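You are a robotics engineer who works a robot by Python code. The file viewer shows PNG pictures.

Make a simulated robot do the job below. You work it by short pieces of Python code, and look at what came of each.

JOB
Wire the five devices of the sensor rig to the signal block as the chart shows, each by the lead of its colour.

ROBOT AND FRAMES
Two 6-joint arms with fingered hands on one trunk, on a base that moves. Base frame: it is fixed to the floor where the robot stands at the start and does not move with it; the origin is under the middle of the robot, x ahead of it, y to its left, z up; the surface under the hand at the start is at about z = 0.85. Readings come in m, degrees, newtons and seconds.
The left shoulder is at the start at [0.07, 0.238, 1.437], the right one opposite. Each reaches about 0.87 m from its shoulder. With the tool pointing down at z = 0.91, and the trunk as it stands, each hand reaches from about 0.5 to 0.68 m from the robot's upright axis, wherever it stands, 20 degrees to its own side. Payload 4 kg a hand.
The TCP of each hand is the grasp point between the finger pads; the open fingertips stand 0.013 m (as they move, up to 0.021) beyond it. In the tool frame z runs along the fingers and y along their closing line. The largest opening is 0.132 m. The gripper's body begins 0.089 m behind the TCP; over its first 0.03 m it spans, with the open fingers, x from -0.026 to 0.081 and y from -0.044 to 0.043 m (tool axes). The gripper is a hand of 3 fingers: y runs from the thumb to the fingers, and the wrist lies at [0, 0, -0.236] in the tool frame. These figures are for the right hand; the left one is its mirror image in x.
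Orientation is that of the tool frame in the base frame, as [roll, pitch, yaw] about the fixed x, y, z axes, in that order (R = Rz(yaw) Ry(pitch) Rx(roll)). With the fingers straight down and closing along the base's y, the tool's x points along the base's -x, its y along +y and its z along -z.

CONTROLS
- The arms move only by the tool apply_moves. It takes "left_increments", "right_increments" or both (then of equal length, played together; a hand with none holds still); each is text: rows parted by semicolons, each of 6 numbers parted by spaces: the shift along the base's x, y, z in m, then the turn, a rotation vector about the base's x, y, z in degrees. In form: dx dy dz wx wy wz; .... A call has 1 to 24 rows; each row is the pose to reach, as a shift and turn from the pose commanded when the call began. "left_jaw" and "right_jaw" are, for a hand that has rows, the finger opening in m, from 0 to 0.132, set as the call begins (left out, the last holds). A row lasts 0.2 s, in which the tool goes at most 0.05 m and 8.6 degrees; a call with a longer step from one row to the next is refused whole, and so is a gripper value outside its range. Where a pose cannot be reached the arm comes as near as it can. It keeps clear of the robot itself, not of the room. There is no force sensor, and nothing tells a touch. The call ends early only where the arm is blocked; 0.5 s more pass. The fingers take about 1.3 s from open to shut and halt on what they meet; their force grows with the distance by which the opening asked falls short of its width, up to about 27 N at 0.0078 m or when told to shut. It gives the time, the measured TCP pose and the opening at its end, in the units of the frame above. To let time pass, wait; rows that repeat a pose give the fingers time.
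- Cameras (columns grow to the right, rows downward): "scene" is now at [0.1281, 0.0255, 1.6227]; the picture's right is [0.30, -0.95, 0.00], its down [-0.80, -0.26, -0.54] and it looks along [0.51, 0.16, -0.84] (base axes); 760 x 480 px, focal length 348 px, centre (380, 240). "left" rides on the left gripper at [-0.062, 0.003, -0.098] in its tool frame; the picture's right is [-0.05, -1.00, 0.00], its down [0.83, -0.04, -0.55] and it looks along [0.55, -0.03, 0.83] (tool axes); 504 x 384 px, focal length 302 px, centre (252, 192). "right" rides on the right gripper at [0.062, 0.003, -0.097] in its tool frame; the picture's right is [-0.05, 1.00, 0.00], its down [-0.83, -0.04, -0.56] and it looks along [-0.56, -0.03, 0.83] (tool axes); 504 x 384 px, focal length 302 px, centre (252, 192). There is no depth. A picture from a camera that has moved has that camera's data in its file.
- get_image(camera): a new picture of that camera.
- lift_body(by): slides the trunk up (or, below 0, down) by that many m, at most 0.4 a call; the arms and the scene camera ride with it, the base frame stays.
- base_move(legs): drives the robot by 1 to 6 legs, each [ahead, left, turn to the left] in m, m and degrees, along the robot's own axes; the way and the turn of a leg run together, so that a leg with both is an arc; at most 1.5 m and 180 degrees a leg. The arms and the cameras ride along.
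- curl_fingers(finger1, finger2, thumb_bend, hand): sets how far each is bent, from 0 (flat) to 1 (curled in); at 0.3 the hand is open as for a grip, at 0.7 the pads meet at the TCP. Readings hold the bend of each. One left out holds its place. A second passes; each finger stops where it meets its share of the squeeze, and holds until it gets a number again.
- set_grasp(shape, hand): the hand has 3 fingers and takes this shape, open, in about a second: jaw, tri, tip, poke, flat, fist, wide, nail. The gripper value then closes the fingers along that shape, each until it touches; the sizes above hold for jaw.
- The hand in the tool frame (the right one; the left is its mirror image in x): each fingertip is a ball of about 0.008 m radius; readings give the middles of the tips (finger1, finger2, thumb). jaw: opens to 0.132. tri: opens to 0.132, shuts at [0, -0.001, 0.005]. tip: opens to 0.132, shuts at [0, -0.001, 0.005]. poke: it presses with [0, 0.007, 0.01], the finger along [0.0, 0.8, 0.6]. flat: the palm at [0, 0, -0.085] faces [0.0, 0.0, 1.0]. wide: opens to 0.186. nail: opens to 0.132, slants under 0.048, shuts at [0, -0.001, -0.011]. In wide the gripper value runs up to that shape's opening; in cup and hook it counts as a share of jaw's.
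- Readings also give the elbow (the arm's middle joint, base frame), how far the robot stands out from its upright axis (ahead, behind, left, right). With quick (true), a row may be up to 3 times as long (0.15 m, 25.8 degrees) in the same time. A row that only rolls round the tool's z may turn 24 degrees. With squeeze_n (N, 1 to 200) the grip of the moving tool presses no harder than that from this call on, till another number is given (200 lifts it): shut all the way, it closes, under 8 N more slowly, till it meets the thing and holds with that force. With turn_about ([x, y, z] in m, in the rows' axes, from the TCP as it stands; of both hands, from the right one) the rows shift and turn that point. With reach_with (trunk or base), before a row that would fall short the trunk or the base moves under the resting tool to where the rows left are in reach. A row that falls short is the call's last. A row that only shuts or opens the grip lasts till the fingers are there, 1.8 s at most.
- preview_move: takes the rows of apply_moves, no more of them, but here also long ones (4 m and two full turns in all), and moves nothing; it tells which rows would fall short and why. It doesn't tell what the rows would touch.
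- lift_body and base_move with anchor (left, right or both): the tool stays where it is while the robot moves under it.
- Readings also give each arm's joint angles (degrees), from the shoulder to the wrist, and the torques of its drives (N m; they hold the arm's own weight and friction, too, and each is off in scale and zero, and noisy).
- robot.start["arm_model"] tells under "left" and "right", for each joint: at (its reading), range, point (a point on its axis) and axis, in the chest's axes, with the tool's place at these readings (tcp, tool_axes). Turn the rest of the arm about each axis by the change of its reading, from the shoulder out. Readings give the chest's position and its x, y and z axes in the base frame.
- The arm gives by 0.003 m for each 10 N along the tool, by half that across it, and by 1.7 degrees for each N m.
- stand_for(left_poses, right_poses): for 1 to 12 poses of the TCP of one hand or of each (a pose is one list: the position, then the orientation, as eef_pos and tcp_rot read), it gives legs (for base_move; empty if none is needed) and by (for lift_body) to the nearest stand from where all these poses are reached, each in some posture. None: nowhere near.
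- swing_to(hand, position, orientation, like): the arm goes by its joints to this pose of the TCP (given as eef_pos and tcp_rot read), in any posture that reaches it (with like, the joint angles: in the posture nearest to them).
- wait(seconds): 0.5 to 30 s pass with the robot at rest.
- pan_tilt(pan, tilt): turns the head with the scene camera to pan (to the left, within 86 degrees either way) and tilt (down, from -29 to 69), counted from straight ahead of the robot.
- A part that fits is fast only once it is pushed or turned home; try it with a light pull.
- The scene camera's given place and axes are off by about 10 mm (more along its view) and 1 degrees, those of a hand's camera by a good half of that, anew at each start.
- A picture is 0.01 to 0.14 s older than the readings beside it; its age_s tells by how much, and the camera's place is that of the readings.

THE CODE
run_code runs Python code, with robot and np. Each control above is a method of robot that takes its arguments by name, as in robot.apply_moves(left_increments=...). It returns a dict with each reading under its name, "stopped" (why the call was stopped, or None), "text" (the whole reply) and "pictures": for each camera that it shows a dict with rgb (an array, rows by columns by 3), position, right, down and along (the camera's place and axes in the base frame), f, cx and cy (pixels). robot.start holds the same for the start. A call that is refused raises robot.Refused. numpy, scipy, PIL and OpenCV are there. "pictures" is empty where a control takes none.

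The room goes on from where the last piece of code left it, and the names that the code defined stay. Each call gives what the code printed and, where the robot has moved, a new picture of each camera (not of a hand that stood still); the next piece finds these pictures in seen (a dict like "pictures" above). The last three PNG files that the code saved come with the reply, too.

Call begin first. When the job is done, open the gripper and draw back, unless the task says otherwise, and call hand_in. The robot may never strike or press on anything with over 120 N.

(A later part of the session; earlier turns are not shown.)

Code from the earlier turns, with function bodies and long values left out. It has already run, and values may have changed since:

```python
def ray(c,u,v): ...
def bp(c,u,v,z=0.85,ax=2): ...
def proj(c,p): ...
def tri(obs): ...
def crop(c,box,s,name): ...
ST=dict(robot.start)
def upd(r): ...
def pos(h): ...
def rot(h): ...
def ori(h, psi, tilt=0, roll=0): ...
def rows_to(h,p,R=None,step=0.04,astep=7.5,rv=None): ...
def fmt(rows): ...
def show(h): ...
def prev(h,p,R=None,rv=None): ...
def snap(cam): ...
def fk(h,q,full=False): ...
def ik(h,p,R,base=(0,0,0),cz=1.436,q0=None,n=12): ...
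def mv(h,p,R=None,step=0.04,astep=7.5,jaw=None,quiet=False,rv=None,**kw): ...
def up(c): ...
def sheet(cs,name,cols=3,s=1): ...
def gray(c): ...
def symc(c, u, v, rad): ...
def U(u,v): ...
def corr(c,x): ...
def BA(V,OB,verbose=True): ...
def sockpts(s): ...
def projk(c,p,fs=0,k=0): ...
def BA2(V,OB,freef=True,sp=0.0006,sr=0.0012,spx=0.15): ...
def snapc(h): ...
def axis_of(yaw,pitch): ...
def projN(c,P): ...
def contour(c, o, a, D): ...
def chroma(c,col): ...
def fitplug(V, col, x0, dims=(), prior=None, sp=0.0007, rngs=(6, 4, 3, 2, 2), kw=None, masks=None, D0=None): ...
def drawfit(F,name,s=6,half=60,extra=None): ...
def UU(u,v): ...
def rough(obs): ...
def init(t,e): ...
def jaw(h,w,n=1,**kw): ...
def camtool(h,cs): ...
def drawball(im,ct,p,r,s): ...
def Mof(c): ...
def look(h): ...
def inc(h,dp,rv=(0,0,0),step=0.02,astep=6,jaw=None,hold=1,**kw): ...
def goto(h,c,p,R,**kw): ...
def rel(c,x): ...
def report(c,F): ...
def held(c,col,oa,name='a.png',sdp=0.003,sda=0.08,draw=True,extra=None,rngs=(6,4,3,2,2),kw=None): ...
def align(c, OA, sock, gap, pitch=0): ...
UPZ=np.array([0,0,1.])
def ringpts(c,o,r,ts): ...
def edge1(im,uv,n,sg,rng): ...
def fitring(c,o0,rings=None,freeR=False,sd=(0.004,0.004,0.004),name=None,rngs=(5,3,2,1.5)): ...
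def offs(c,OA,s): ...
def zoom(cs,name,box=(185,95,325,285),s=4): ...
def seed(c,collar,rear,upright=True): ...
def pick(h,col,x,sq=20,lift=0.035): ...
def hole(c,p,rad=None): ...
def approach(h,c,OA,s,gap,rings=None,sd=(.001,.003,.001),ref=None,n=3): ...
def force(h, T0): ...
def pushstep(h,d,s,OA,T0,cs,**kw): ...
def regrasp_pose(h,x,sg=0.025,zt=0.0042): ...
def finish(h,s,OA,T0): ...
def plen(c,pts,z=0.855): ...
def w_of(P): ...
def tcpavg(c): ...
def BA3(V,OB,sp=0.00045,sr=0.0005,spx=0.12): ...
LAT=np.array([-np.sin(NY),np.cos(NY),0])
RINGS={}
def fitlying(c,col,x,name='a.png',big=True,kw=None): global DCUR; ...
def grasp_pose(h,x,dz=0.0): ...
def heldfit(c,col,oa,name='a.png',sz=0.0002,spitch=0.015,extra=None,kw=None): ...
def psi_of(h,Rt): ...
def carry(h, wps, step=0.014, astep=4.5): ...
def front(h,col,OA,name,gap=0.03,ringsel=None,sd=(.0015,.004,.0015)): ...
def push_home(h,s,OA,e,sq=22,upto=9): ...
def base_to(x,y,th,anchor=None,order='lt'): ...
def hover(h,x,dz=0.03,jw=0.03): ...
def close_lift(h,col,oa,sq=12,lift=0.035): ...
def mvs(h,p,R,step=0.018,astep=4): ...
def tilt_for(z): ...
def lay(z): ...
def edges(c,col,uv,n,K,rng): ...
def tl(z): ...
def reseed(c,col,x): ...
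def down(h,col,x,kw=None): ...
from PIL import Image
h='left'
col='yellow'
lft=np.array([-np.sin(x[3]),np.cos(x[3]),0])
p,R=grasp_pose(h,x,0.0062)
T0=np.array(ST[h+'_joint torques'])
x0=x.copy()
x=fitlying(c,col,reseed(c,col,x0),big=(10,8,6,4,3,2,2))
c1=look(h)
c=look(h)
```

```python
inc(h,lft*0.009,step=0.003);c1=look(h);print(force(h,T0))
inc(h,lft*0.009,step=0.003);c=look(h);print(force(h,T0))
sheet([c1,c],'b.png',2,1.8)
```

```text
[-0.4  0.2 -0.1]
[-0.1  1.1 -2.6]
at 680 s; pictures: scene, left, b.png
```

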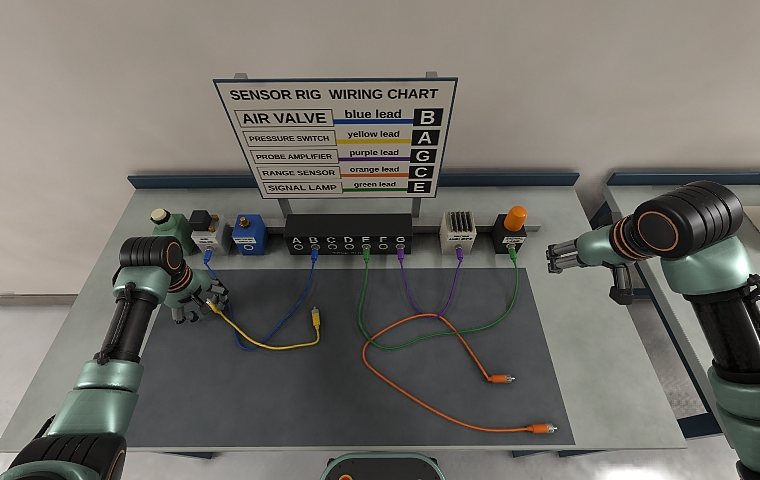

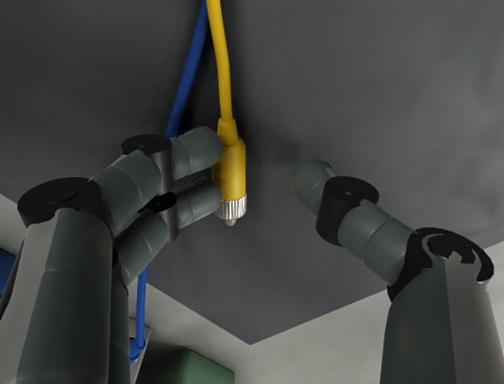

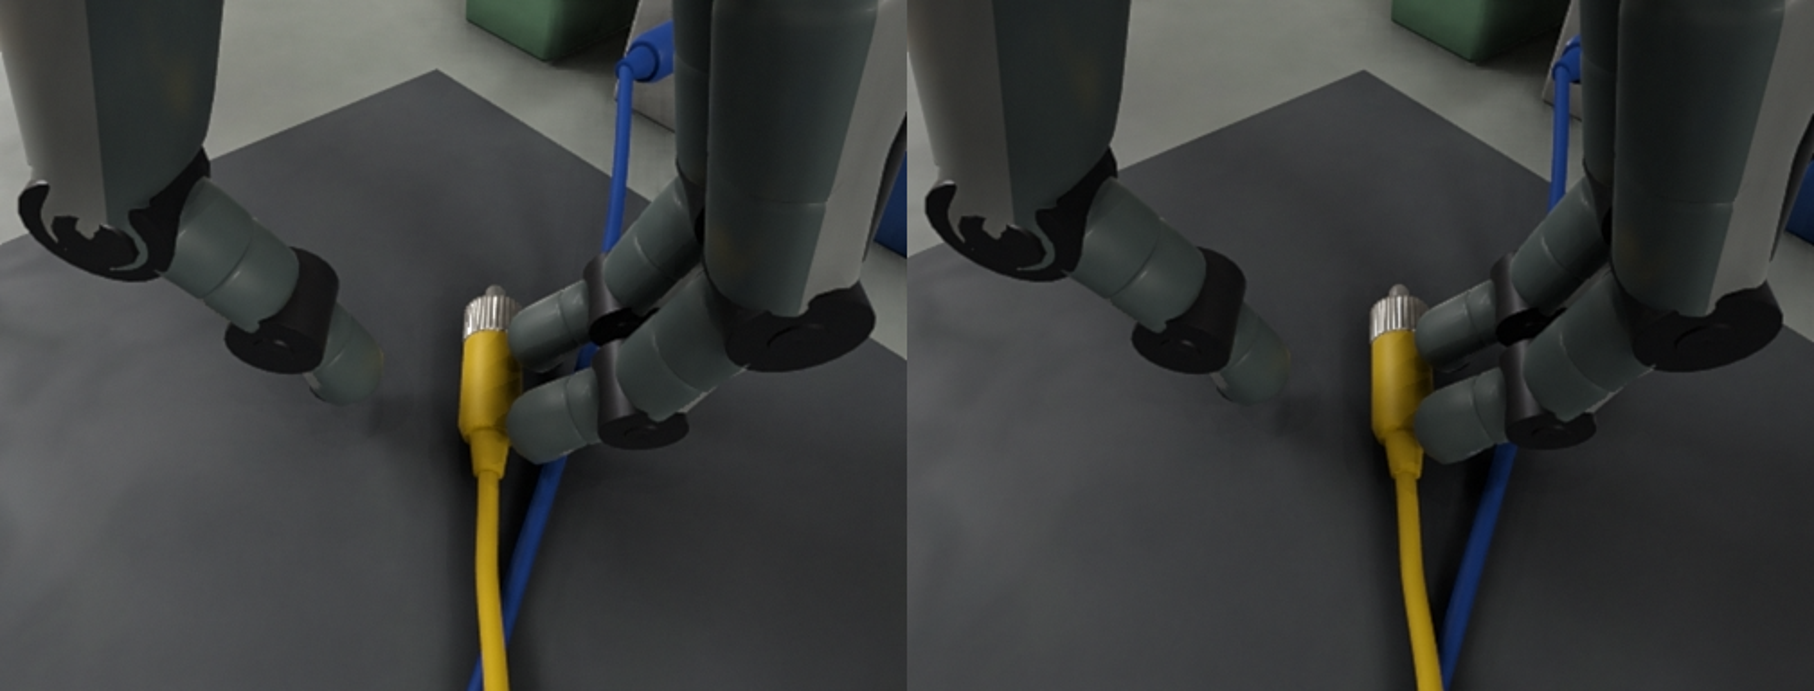

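```python
inc(h,-lft*0.004-UPZ*0.002,step=0.003,hold=0)
inc(h,-UPZ*0.005,step=0.003)
c=look(h);print(force(h,T0),c['tcp'])
sheet([c],'c.png',1,2.5)
x0=x.copy();x0[:3]+=lft*0.013;x0[3]=np.radians(49)
x=fitlying(c,col,reseed(c,col,x0),big=(10,8,6,4,3,2,2));oa=rel(c,x)
p,R=grasp_pose(h,x);print(np.round((p-c['tcp'])*1e3,1),(R*c['Rt'].inv()).as_rotvec(degrees=True))
```

```text
[-0.2  0.6 -0.6] [0.5953 0.6496 0.8646]
in tool mm [25.96  6.63  6.44] axis [ 0.998 -0.061  0.021] | world [0.6177 0.6647 0.8593] [51.69  1.18] sd [0.12 0.13 0.19] [0.1  0.24] cost 0.24
   radii 7.38 7.8
[ 7.1 -5.  -0.1] [-0.2193 -0.4326  3.4421]
at 681 s; pictures: scene, left, c.png, a.png
```

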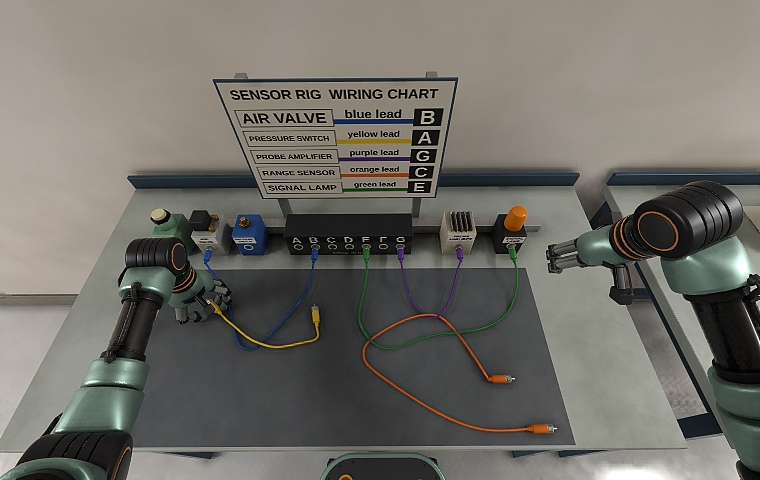

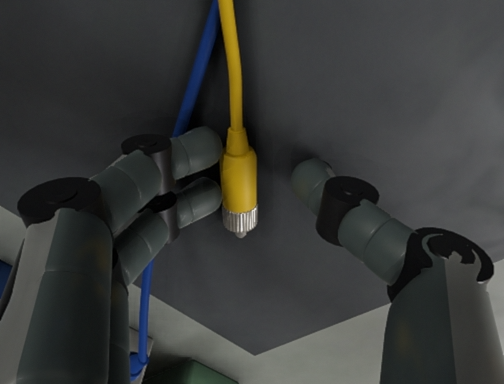

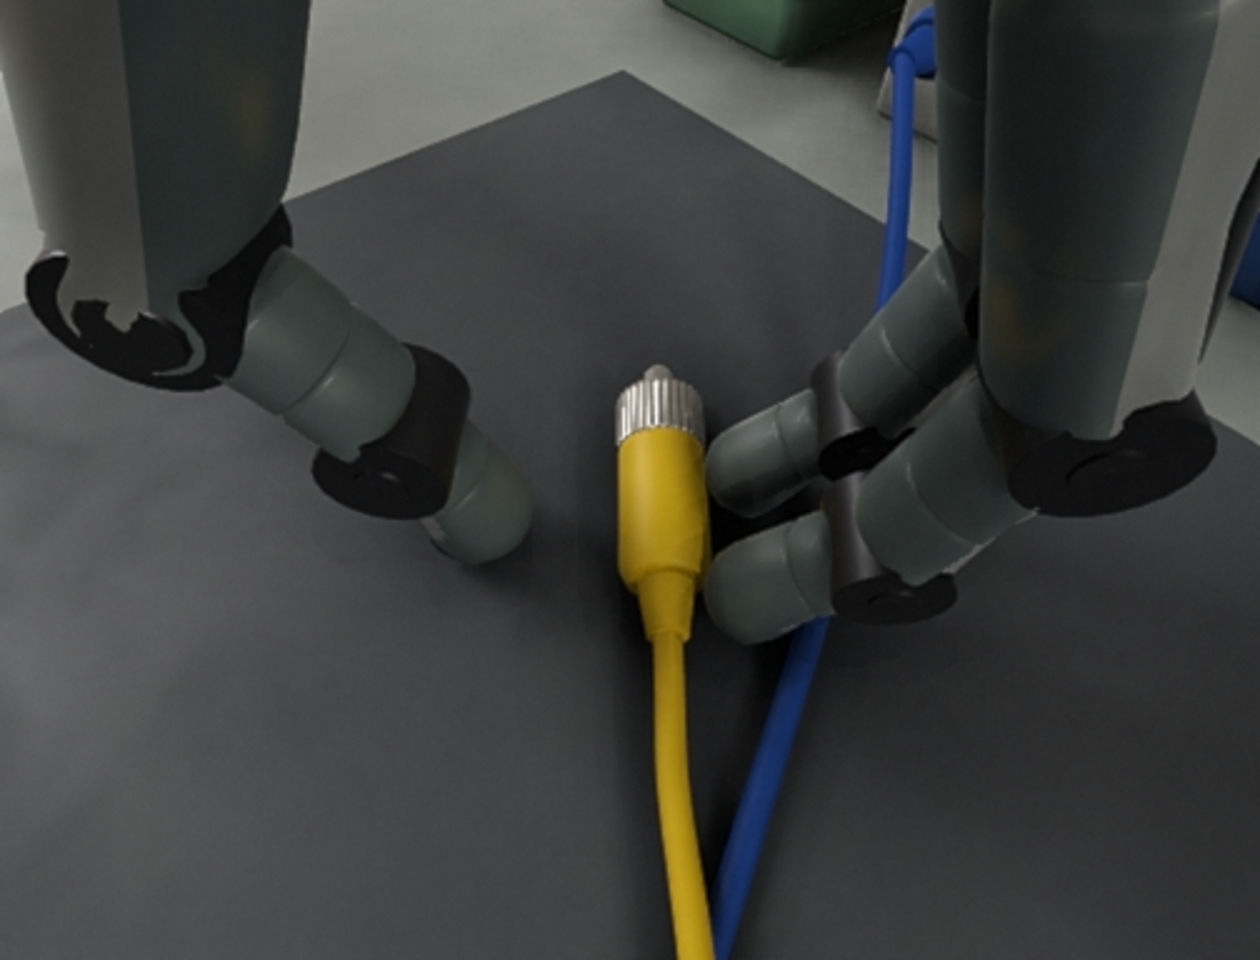

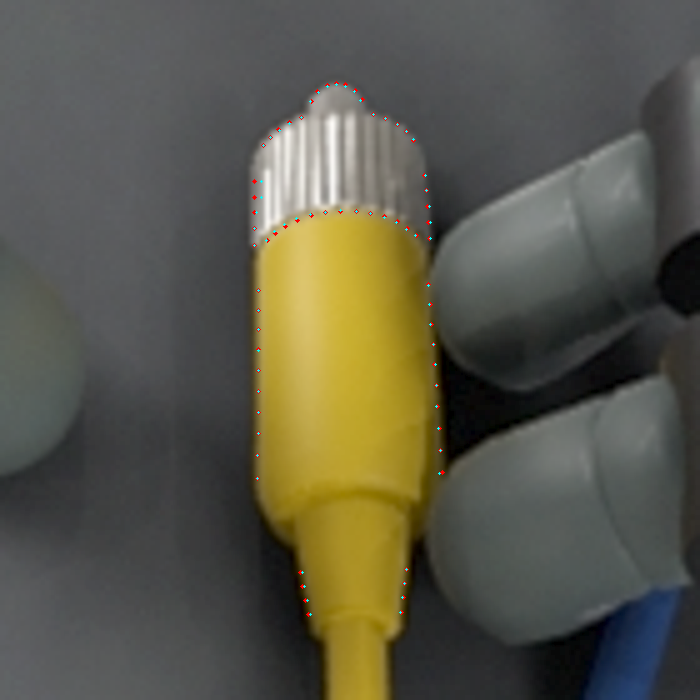

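```python
fw=np.array([np.cos(x[3]),np.sin(x[3]),0])
inc(h,fw*0.001-lft*0.004+UPZ*0.0002,[0,0,1.5],step=0.003,jaw=0.022,hold=2)
c=look(h);x=fitlying(c,col,reseed(c,col,x),big=(10,8,6,4,3,2,2));oa=rel(c,x)
p,R=grasp_pose(h,x);print(np.round((p-c['tcp'])*1e3,1),(R*c['Rt'].inv()).as_rotvec(degrees=True))
c,OA=close_lift(h,col,oa)
```

```text
in tool mm [25.24  3.45  7.82] axis [ 0.999 -0.035  0.023] | world [0.6184 0.6652 0.8593] [52.07  1.29] sd [0.12 0.14 0.18] [0.1  0.24] cost 0.19
   radii 7.46 7.89
[ 4.  -2.8 -1.4] [-0.2056 -0.005   1.9933]
open 0.0094 [0.68, 0.68, 0.66] [[-0.012, 0.0117, 0.0054], [0.0122, 0.0113, 0.0043], [-0.0001, -0.0138, 0.0038]] None
settled 0.0094 [[-0.012, 0.0117, 0.0054], [0.0122, 0.0113, 0.0043], [-0.0001, -0.0138, 0.0038]]
in tool mm [25.77 -1.69  7.81] axis [ 0.998 -0.06   0.026] | world [0.6147 0.6691 0.8592] [53.46  1.1 ] sd [0.12 0.15 0.18] [0.1  0.32] cost 0.23
in tool mm [25.97 -1.7   7.99] axis [ 0.998 -0.059  0.025] | world [0.6148 0.6701 0.8942] [53.42  1.24] sd [0.12 0.16 0.19] [0.12 0.33] cost 0.38
opening 0.0094 [[-0.012, 0.0117, 0.0054], [0.0122, 0.0113, 0.0043], [-0.0001, -0.0138, 0.0038]]
at 690 s; pictures: scene, left, a.png, b.png, c.png
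```

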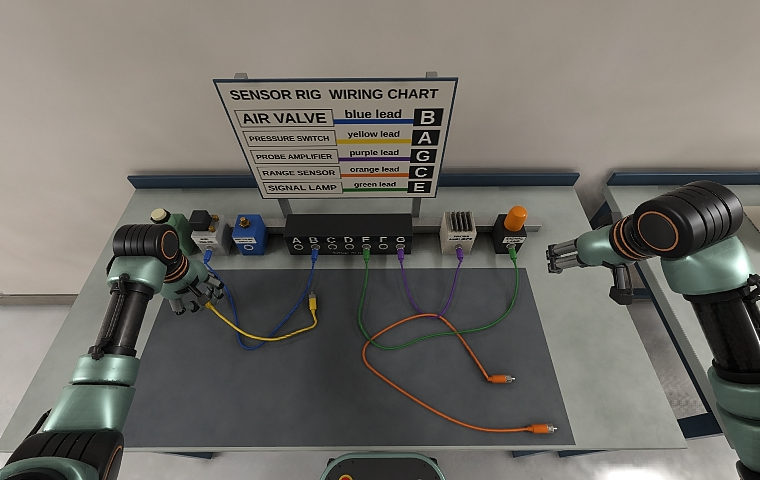

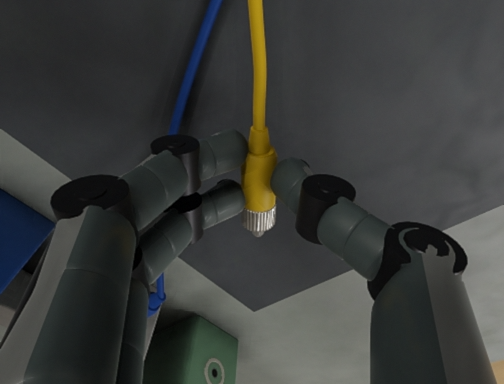

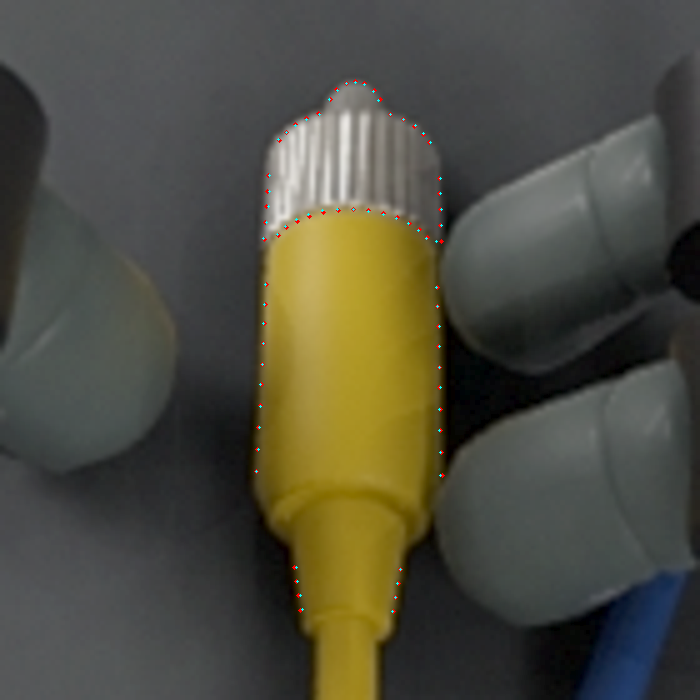

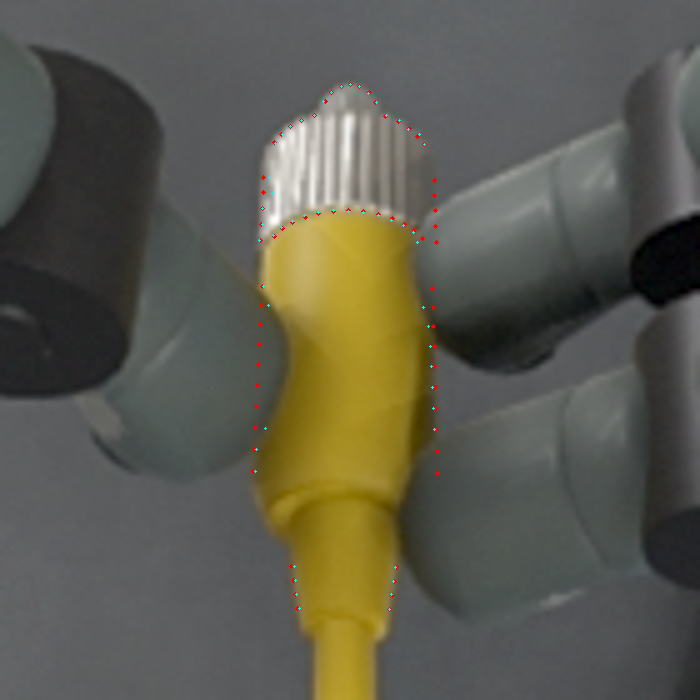

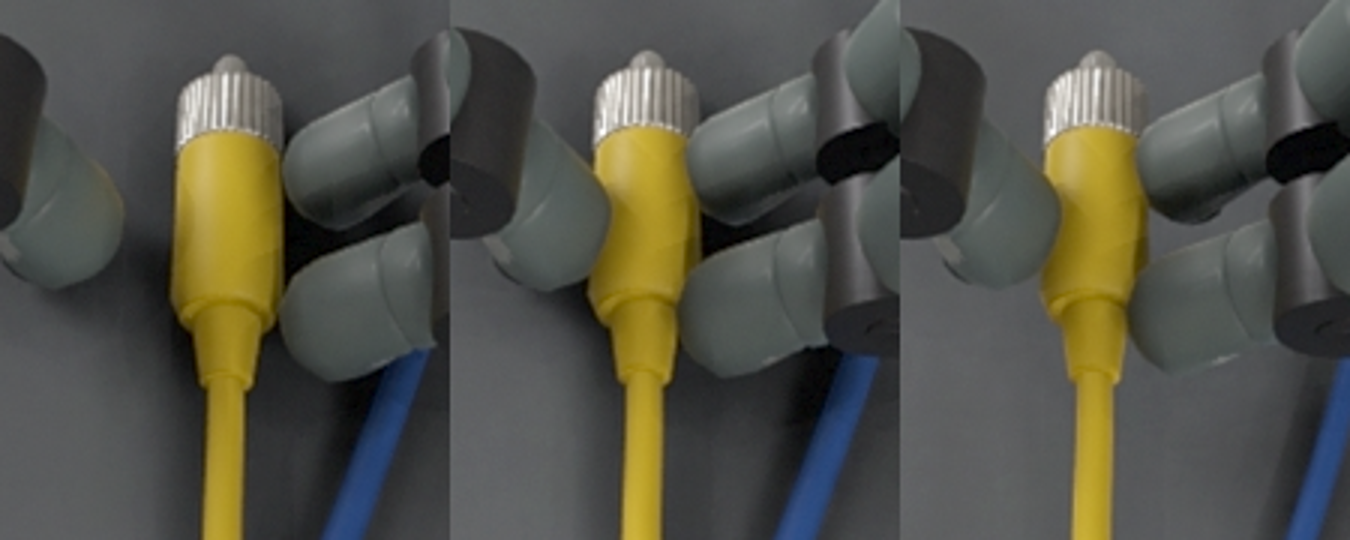

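```python
T0=np.array(ST[h+'_joint torques'])
inc(h,-UPZ*0.030,step=0.007);inc(h,-UPZ*0.0048,step=0.003)
c=look(h);print(c['tcp'],force(h,T0))
jaw(h,0.020,n=3)
inc(h,-UPZ*0.0015+fw*0.0007,[0,0,1.5],step=0.003,hold=2)
c=look(h);print(c['tcp'],force(h,T0))
x[:2]=[0.6148,0.6691];x=fitlying(c,col,reseed(c,col,x),big=(10,8,6,4,3,2,2));oa=rel(c,x)
p,R=grasp_pose(h,x);print(np.round((p-c['tcp'])*1e3,1),(R*c['Rt'].inv()).as_rotvec(degrees=True))
```

```text
[0.6    0.6482 0.8653] [ 0.5  0.2 -1.3]
open 0.0192 [0.64, 0.64, 0.64] [[-0.0116, 0.0185, 0.0049], [0.0124, 0.0179, 0.005], [0.0004, -0.0186, 0.0044]] None
[0.6004 0.6484 0.8644] [ 0.2 -0.1 -3.3]
in tool mm [28.51  2.41  6.49] axis [ 0.998 -0.049  0.026] | world [0.6202 0.6694 0.8593] [54.35  1.19] sd [0.12 0.15 0.19] [0.1  0.24] cost 0.18
   radii 7.41 7.84
[5.5 0.3 0.1] [-0.3467 -0.0529  2.7682]
at 695 s; pictures: scene, left, a.png
```

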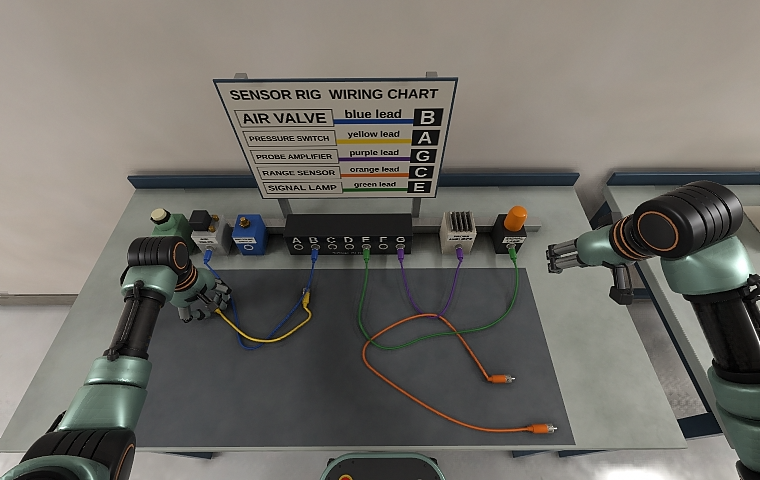

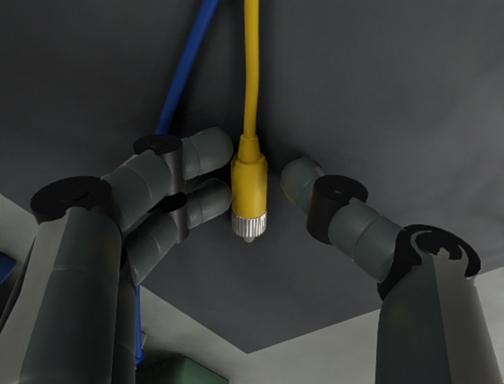

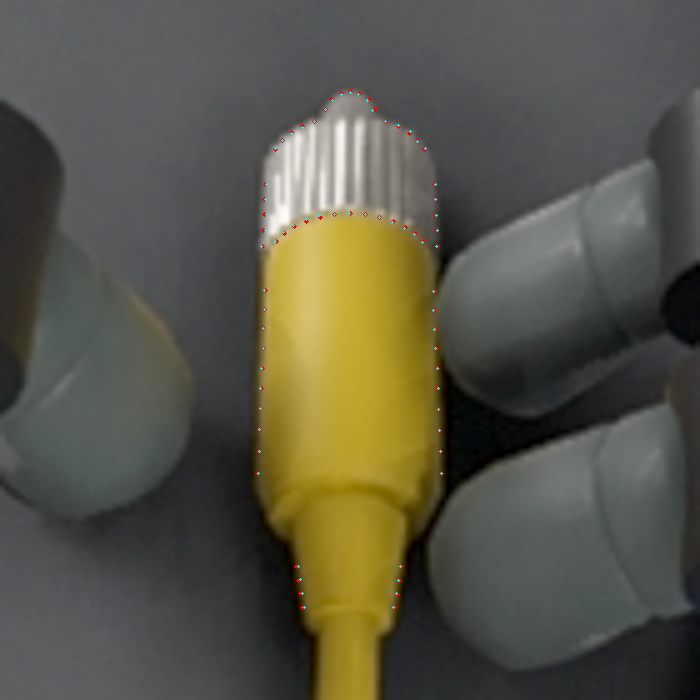

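```python
fw=np.array([np.cos(x[3]),np.sin(x[3]),0])
inc(h,fw*0.004+UPZ*0.0002,step=0.004,hold=1)
oa2=(np.array(oa[0])-np.array([0.0035,0.002,0]),oa[1]) if isinstance(oa,tuple) else oa
print(oa)
c,OA=close_lift(h,col,oa2)
```

```text
(array([0.0285, 0.0024, 0.0065]), array([ 0.9985, -0.0488,  0.0264]))
open 0.0104 [0.67, 0.67, 0.67] [[-0.0126, 0.0129, 0.005], [0.0123, 0.0128, 0.0052], [0.0, -0.0134, 0.0047]] None
settled 0.0104 [[-0.0126, 0.0129, 0.005], [0.0123, 0.0128, 0.0052], [0.0, -0.0134, 0.0047]]
in tool mm [24.44 -0.87  6.6 ] axis [ 0.997 -0.067  0.031] | world [0.617  0.6714 0.8594] [55.4   0.93] sd [0.12 0.16 0.18] [0.11 0.33] cost 0.29
in tool mm [24.37 -0.96  6.81] axis [ 0.997 -0.066  0.033] | world [0.6177 0.6714 0.8938] [55.26  0.79] sd [0.12 0.17 0.19] [0.12 0.32] cost 0.40
opening 0.0103 [[-0.0126, 0.0129, 0.005], [0.0123, 0.0128, 0.0052], [0.0, -0.0134, 0.0047]]
at 703 s; pictures: scene, left, b.png, c.png
```

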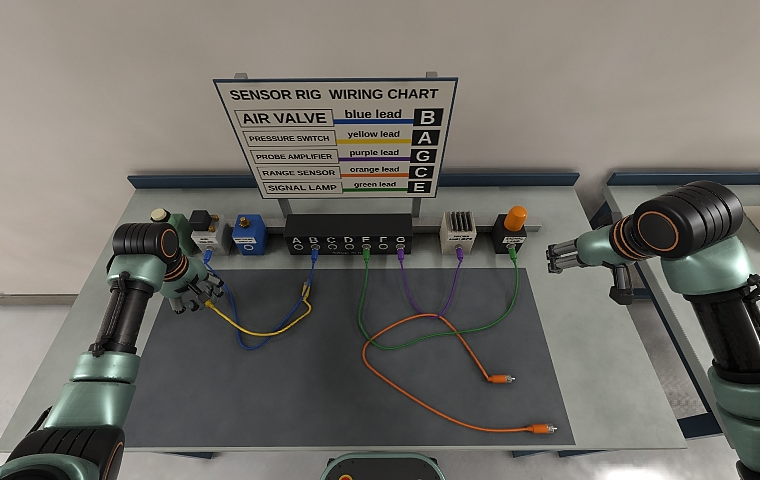

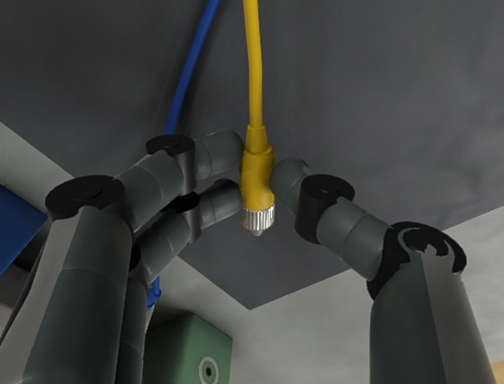

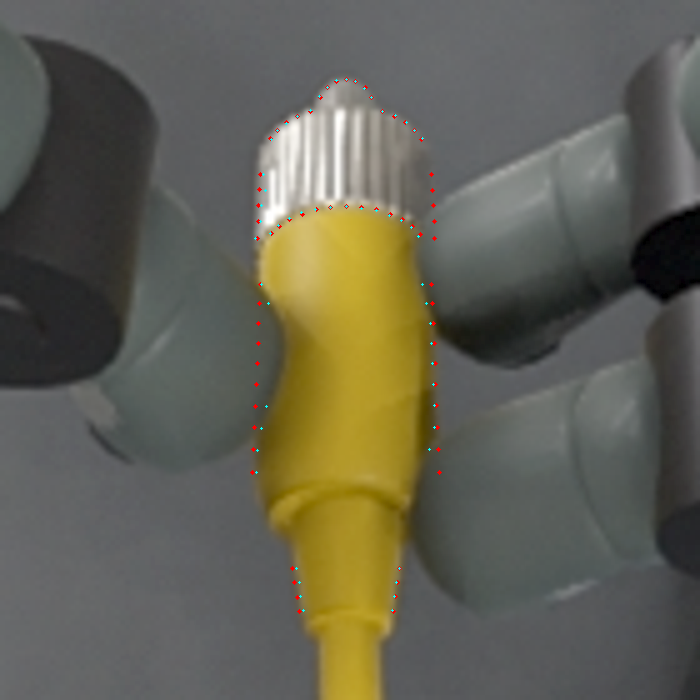

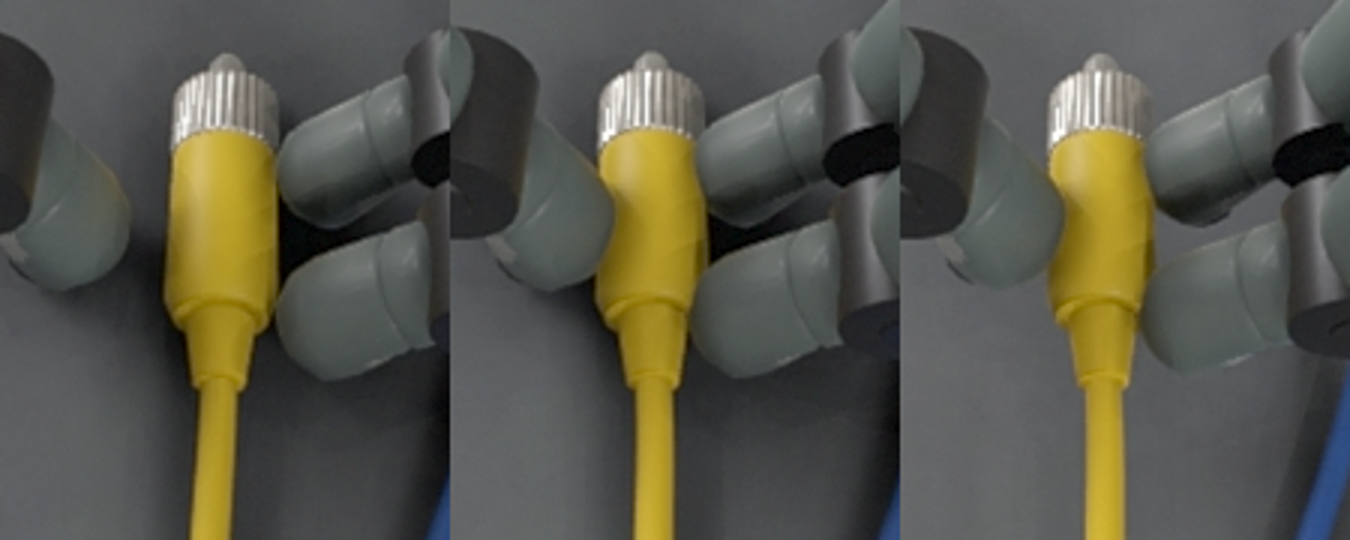

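```python
def scn(name='b.png',box=(130,200,450,440),k=4):
    sc=snap('scene');Image.fromarray(sc['rgb'][box[1]:box[3],box[0]:box[2]]).resize(((box[2]-box[0])*k,(box[3]-box[1])*k),Image.LANCZOS).save(name);return sc
carry(h,[(0.57,0.655,0.905,-28)],step=0.008,astep=3.5);sc=scn('a.png',k=3)
carry(h,[(0.55,0.63,0.905,-28)],step=0.008,astep=3.5);sc=scn('b.png',k=3)
```

```text
[0.57  0.656 0.907] 24 0.0103 [3.5, 28.3, 0.0, 93.6, 28.1, -94.0, -67.5]
[0.549 0.63  0.903] -4 0.01 [-0.3, 27.0, 0.0, 98.6, 28.3, -95.2, -93.1]
at 707 s; pictures: scene, left, a.png, b.png
```

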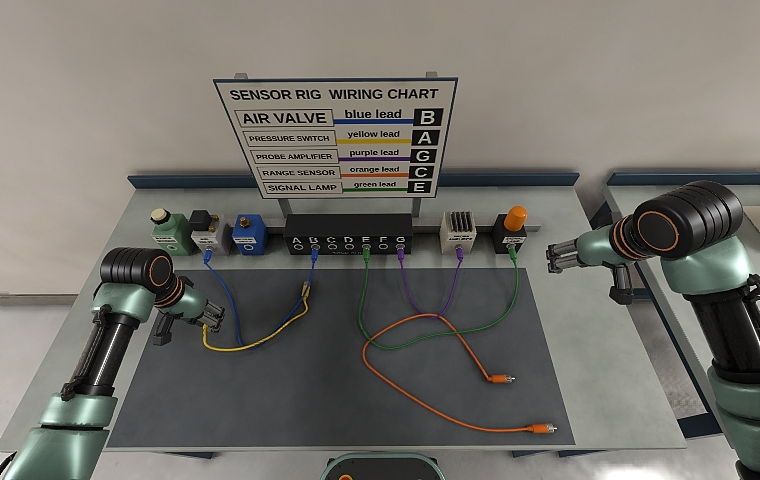

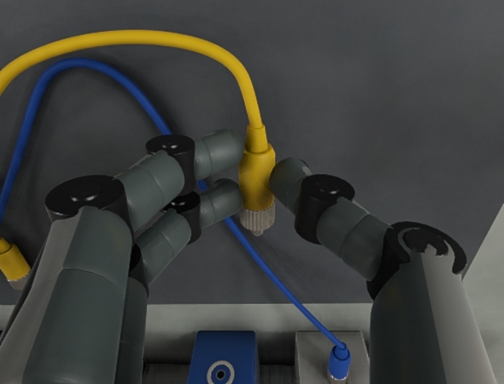

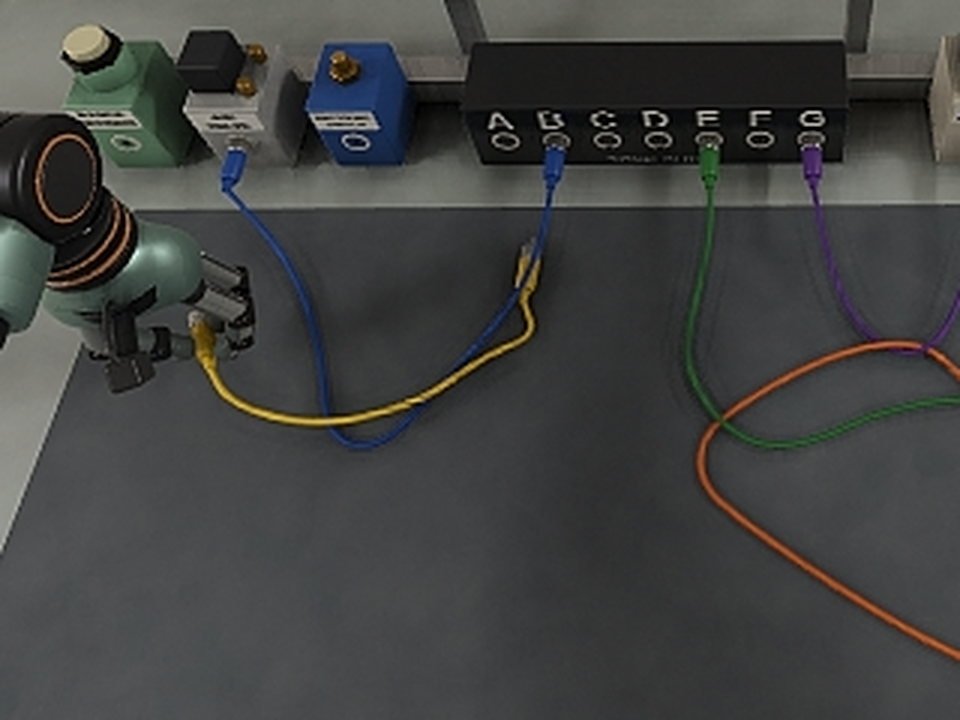

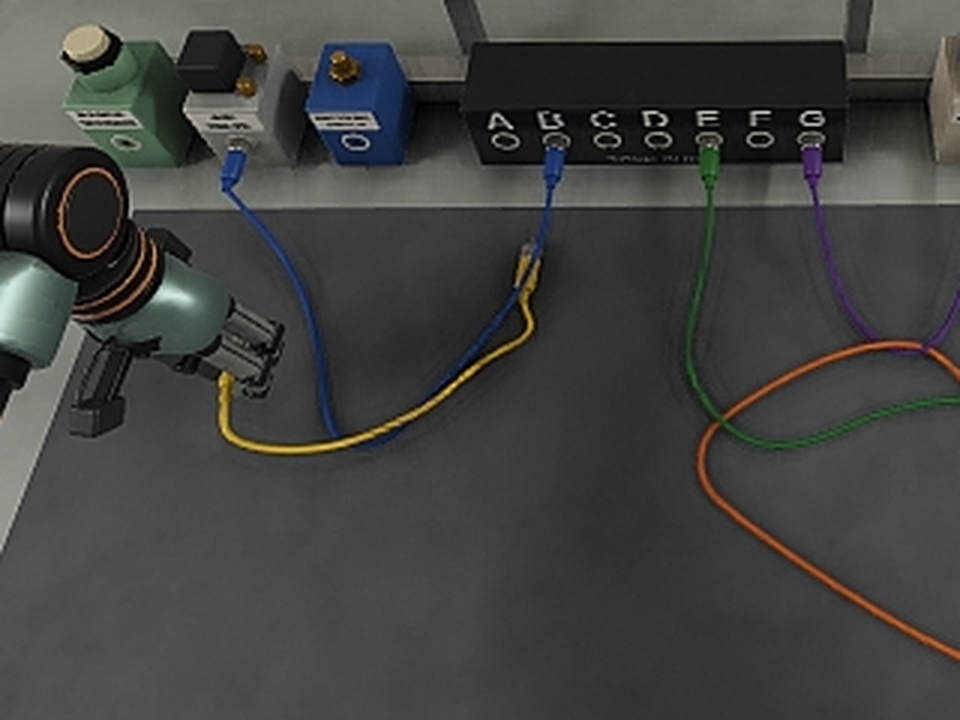

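```python
carry(h,[(0.63,0.635,0.91,2),(0.675,0.60,0.905,1)],step=0.008,astep=3.5)
c,OA,s=front(h,col,OA,'press',gap=0.028)
sc=scn('c.png',k=3)
```

```text
[0.63  0.636 0.91 ] -2 0.0104 [15.9, 20.3, 0.0, 81.6, 20.7, -95.9, -98.1]
[0.675 0.599 0.907] -1 0.0105 [23.4, 12.8, 0.0, 72.5, 12.8, -93.9, -98.0]
in tool mm [24.73 -1.81  6.88] axis [ 0.996 -0.081  0.024] | world [0.7234 0.5959 0.8907] [3.19 0.5 ] sd [0.2  0.07 0.18] [0.13 0.45] cost 0.18
socket [0.7509 0.5966 0.8909] [-1.7696 -0.135   0.5378] [0.1996 0.0229 0.1735] 0.15
gap collar 27.55  hole is left -0.66 up 0.16 of pin; yaw err 0.5 pitch 0.5
at 713 s; pictures: scene, left, a.png, b.png, c.png
```

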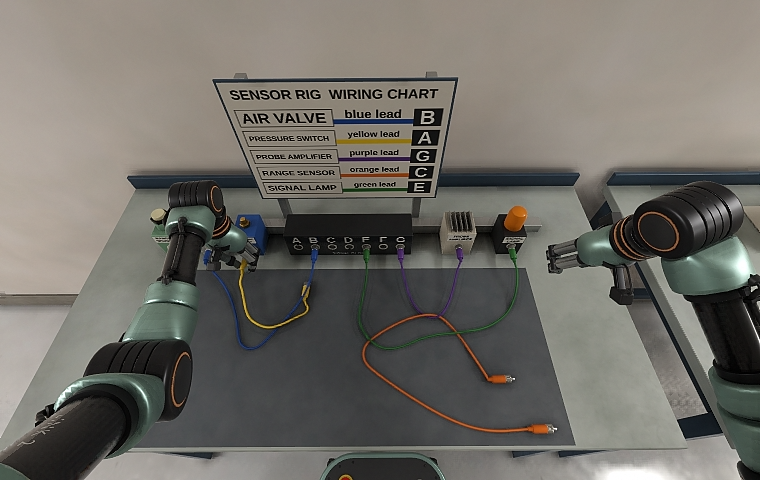

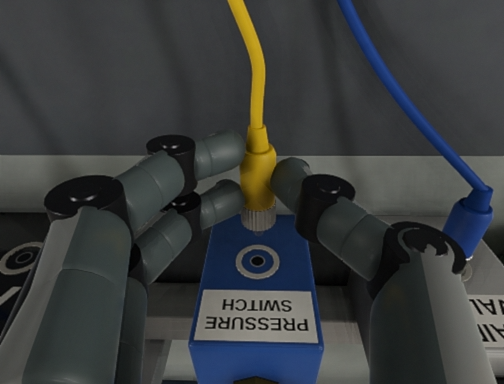

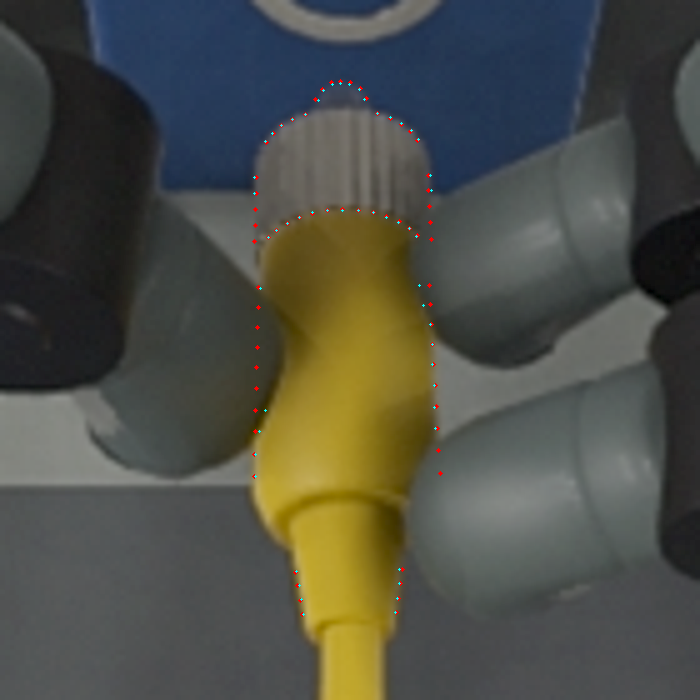

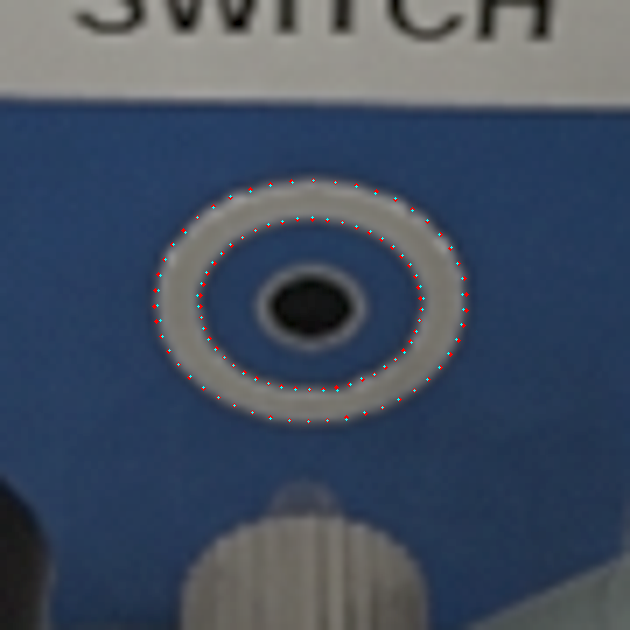

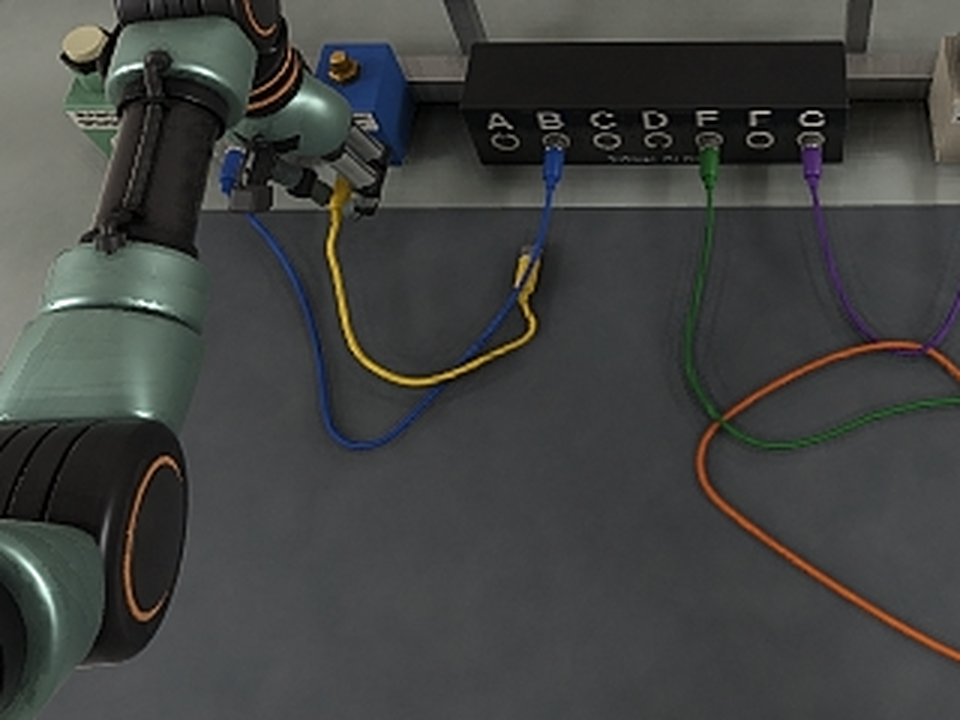

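```python
c,s,e=approach(h,c,OA,s,0.0145,RINGS[h][:2],(.001,.003,.001))
if abs(e[1])<0.0007 and abs(e[2])<0.0008:
    ok,T0=push_home(h,s,OA,e);print(ok)
```

```text
[0.752  0.5959 0.8901] 0.35 gap collar 14.27  hole is left 0.05 up 0.93 of pin; yaw err 0.5 pitch -0.0
[0.7515 0.5955 0.8909] 0.22 gap collar 14.11  hole is left -0.82 up 0.17 of pin; yaw err 0.4 pitch -0.1
[0.7528 0.5963 0.8906] 0.39 gap collar 14.03  hole is left 0.65 up -1.01 of pin; yaw err 0.5 pitch -0.0
at 715 s; pictures: scene, left, b.png
```

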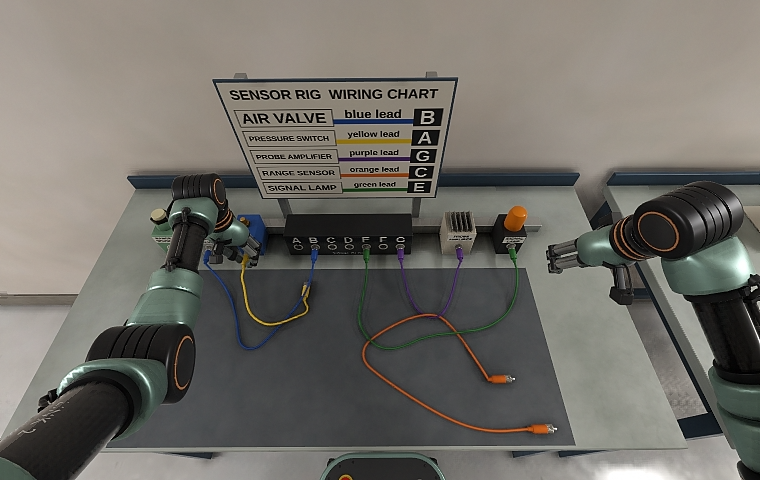

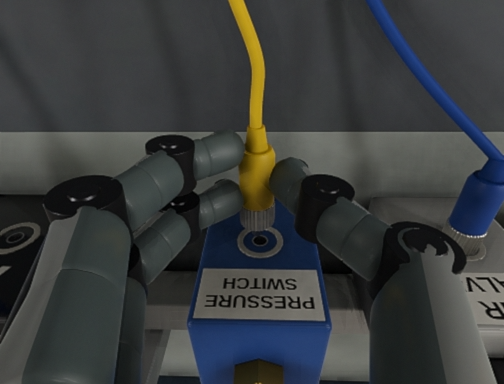

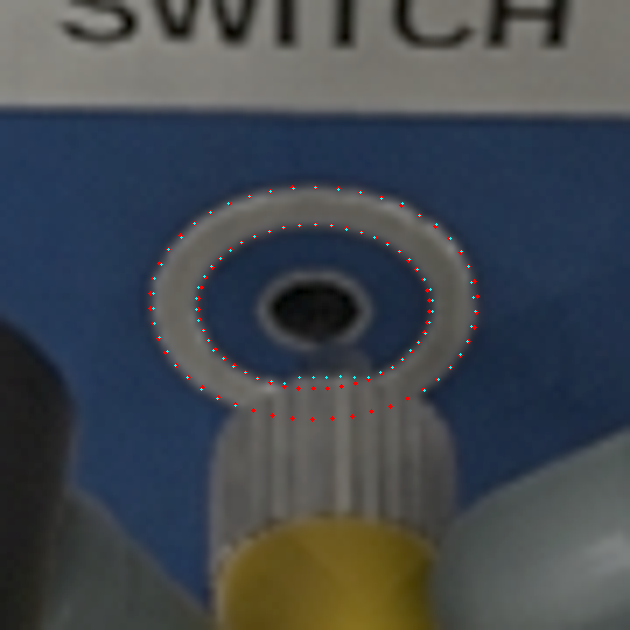

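```python
def fine(h,c,OA,s,e,rings=None,sd=(.001,.003,.001),ref=None,n=4,g=0.65):
    for k in range(n):
        if abs(e[1])<0.0005 and abs(e[2])<0.0006: break
        inc(h,g*(LAT*e[1]+UPZ*e[2]),hold=2)
        c=look(h);x_,_,co=fitring(c,s if ref is None else ref,rings or RINGS[h][:2],sd=sd,name='b.png');s=x_[:3];print(s,round(co,2),end=' ');e=offs(c,OA,s)
    return c,s,e
c,s,e=fine(h,c,OA,s,e)
if abs(e[1])<0.0007 and abs(e[2])<0.0008:
    ok,T0=push_home(h,s,OA,e);print(ok)
```

```text
[0.7524 0.5959 0.8908] 0.33 gap collar 14.97  hole is left -0.08 up 0.16 of pin; yaw err 0.6 pitch -0.1
F [ 3.  -0.6  1.8] open 0.0113 gap collar 6.46  hole is left -0.01 up 0.47 of pin; yaw err 0.5 pitch -0.2
F [ 6.4 -0.7  3.1] open 0.0107 gap collar 4.79  hole is left -1.13 up 0.59 of pin; yaw err 0.7 pitch -0.4
F [ 8.8 -0.8  4.6] open 0.0107 gap collar 3.91  hole is left -0.67 up 2.30 of pin; yaw err 0.5 pitch -0.7
F [11.7 -1.   5.5] open 0.0108 gap collar 2.52  hole is left -1.01 up 2.00 of pin; yaw err 0.6 pitch -0.9
F [10.6 -1.5  5.2] open 0.0108 gap collar 0.18  hole is left -0.60 up 1.31 of pin; yaw err 0.4 pitch -0.7
True
at 722 s; pictures: scene, left, b.png, a.png
```

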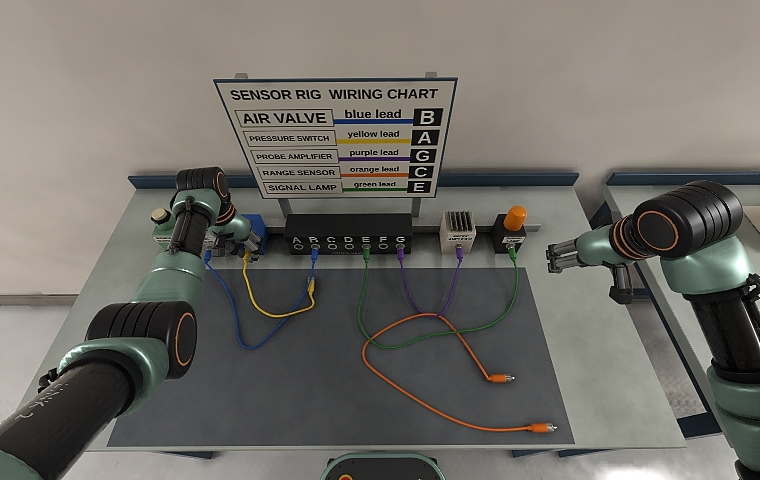

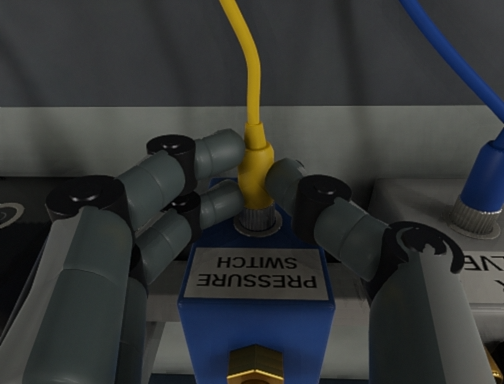

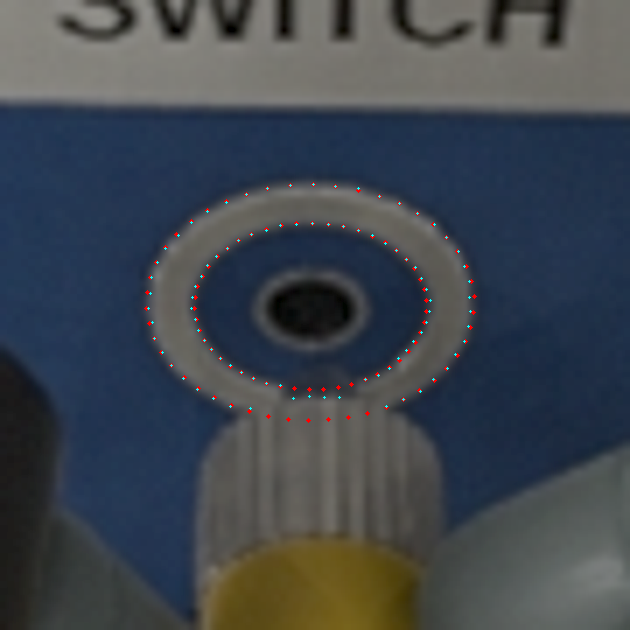

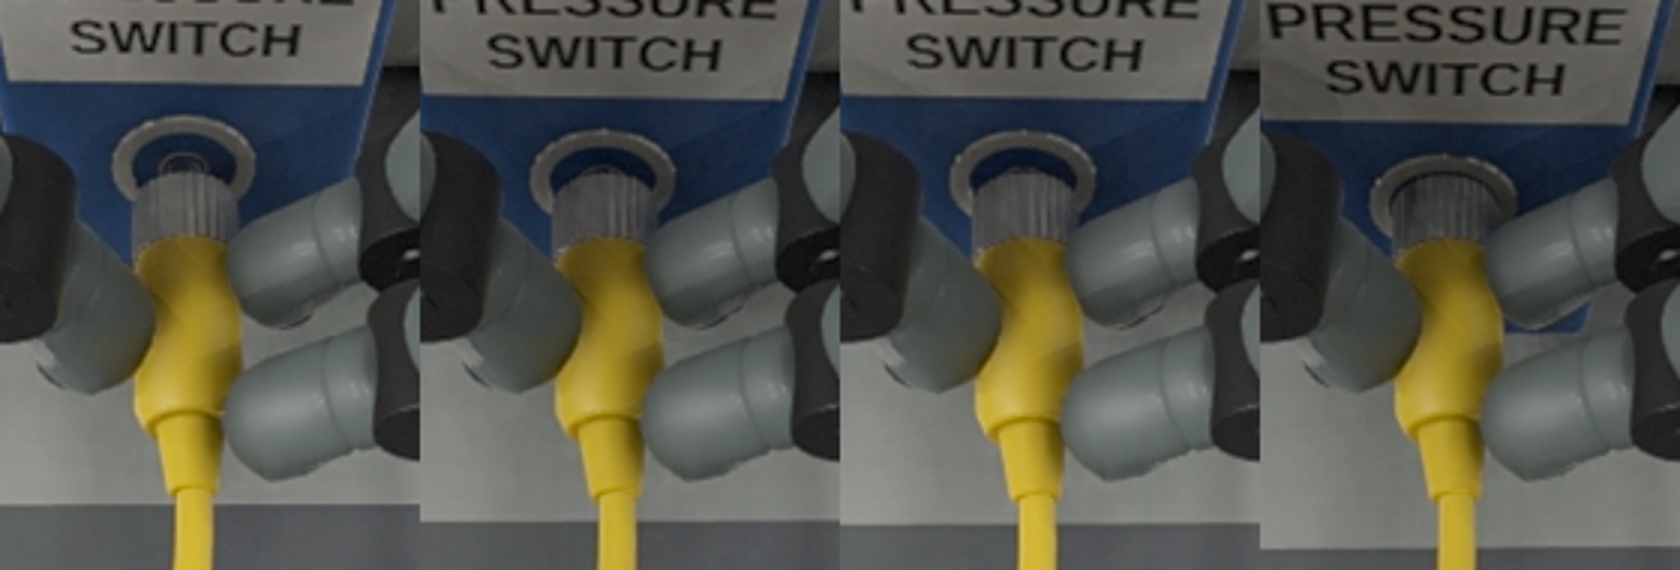

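```python
c=finish(h,s,OA,T0)
inc(h,[-0.07,-0.06,0.03],step=0.02)
inc(h,[-0.04,-0.10,-0.01],step=0.02,jaw=0.05)
c=look(h);sheet([c],'b.png',1,2.5);show(h)
```

```text
F [11.5 -1.2  2.9] open 0.0109 gap collar 0.14  hole is left -0.70 up 1.49 of pin; yaw err 0.4 pitch -0.8
F [ 3.4 -1.1  2.1] open 0.0109 gap collar -0.37  hole is left -1.34 up -0.23 of pin; yaw err 0.5 pitch -0.2
F [-2.3 -0.8 -3.1] open 0.01 gap collar 0.70  hole is left -0.18 up -0.38 of pin; yaw err 0.5 pitch 0.2
open 0.0284 [0.62, 0.62, 0.62] [[-0.0122, 0.022, 0.005], [0.0116, 0.0223, 0.0054], [0.0001, -0.0235, 0.0048]] None
!! None ["left hand out of reach, approached as far as the arm can: row 6 (row 6: the arm would meet the robot's body; short by 0.011 m and 0.0 degrees)"]
left t 738.4 pos [0.6062 0.4448 0.9537] rot [179.3, -1.3, -1.3] open 0.0501 q [10.9, -9.9, 0.0, 99.7, -9.4, -109.1, -95.7]
at 739 s; pictures: scene, left, a.png, b.png
```

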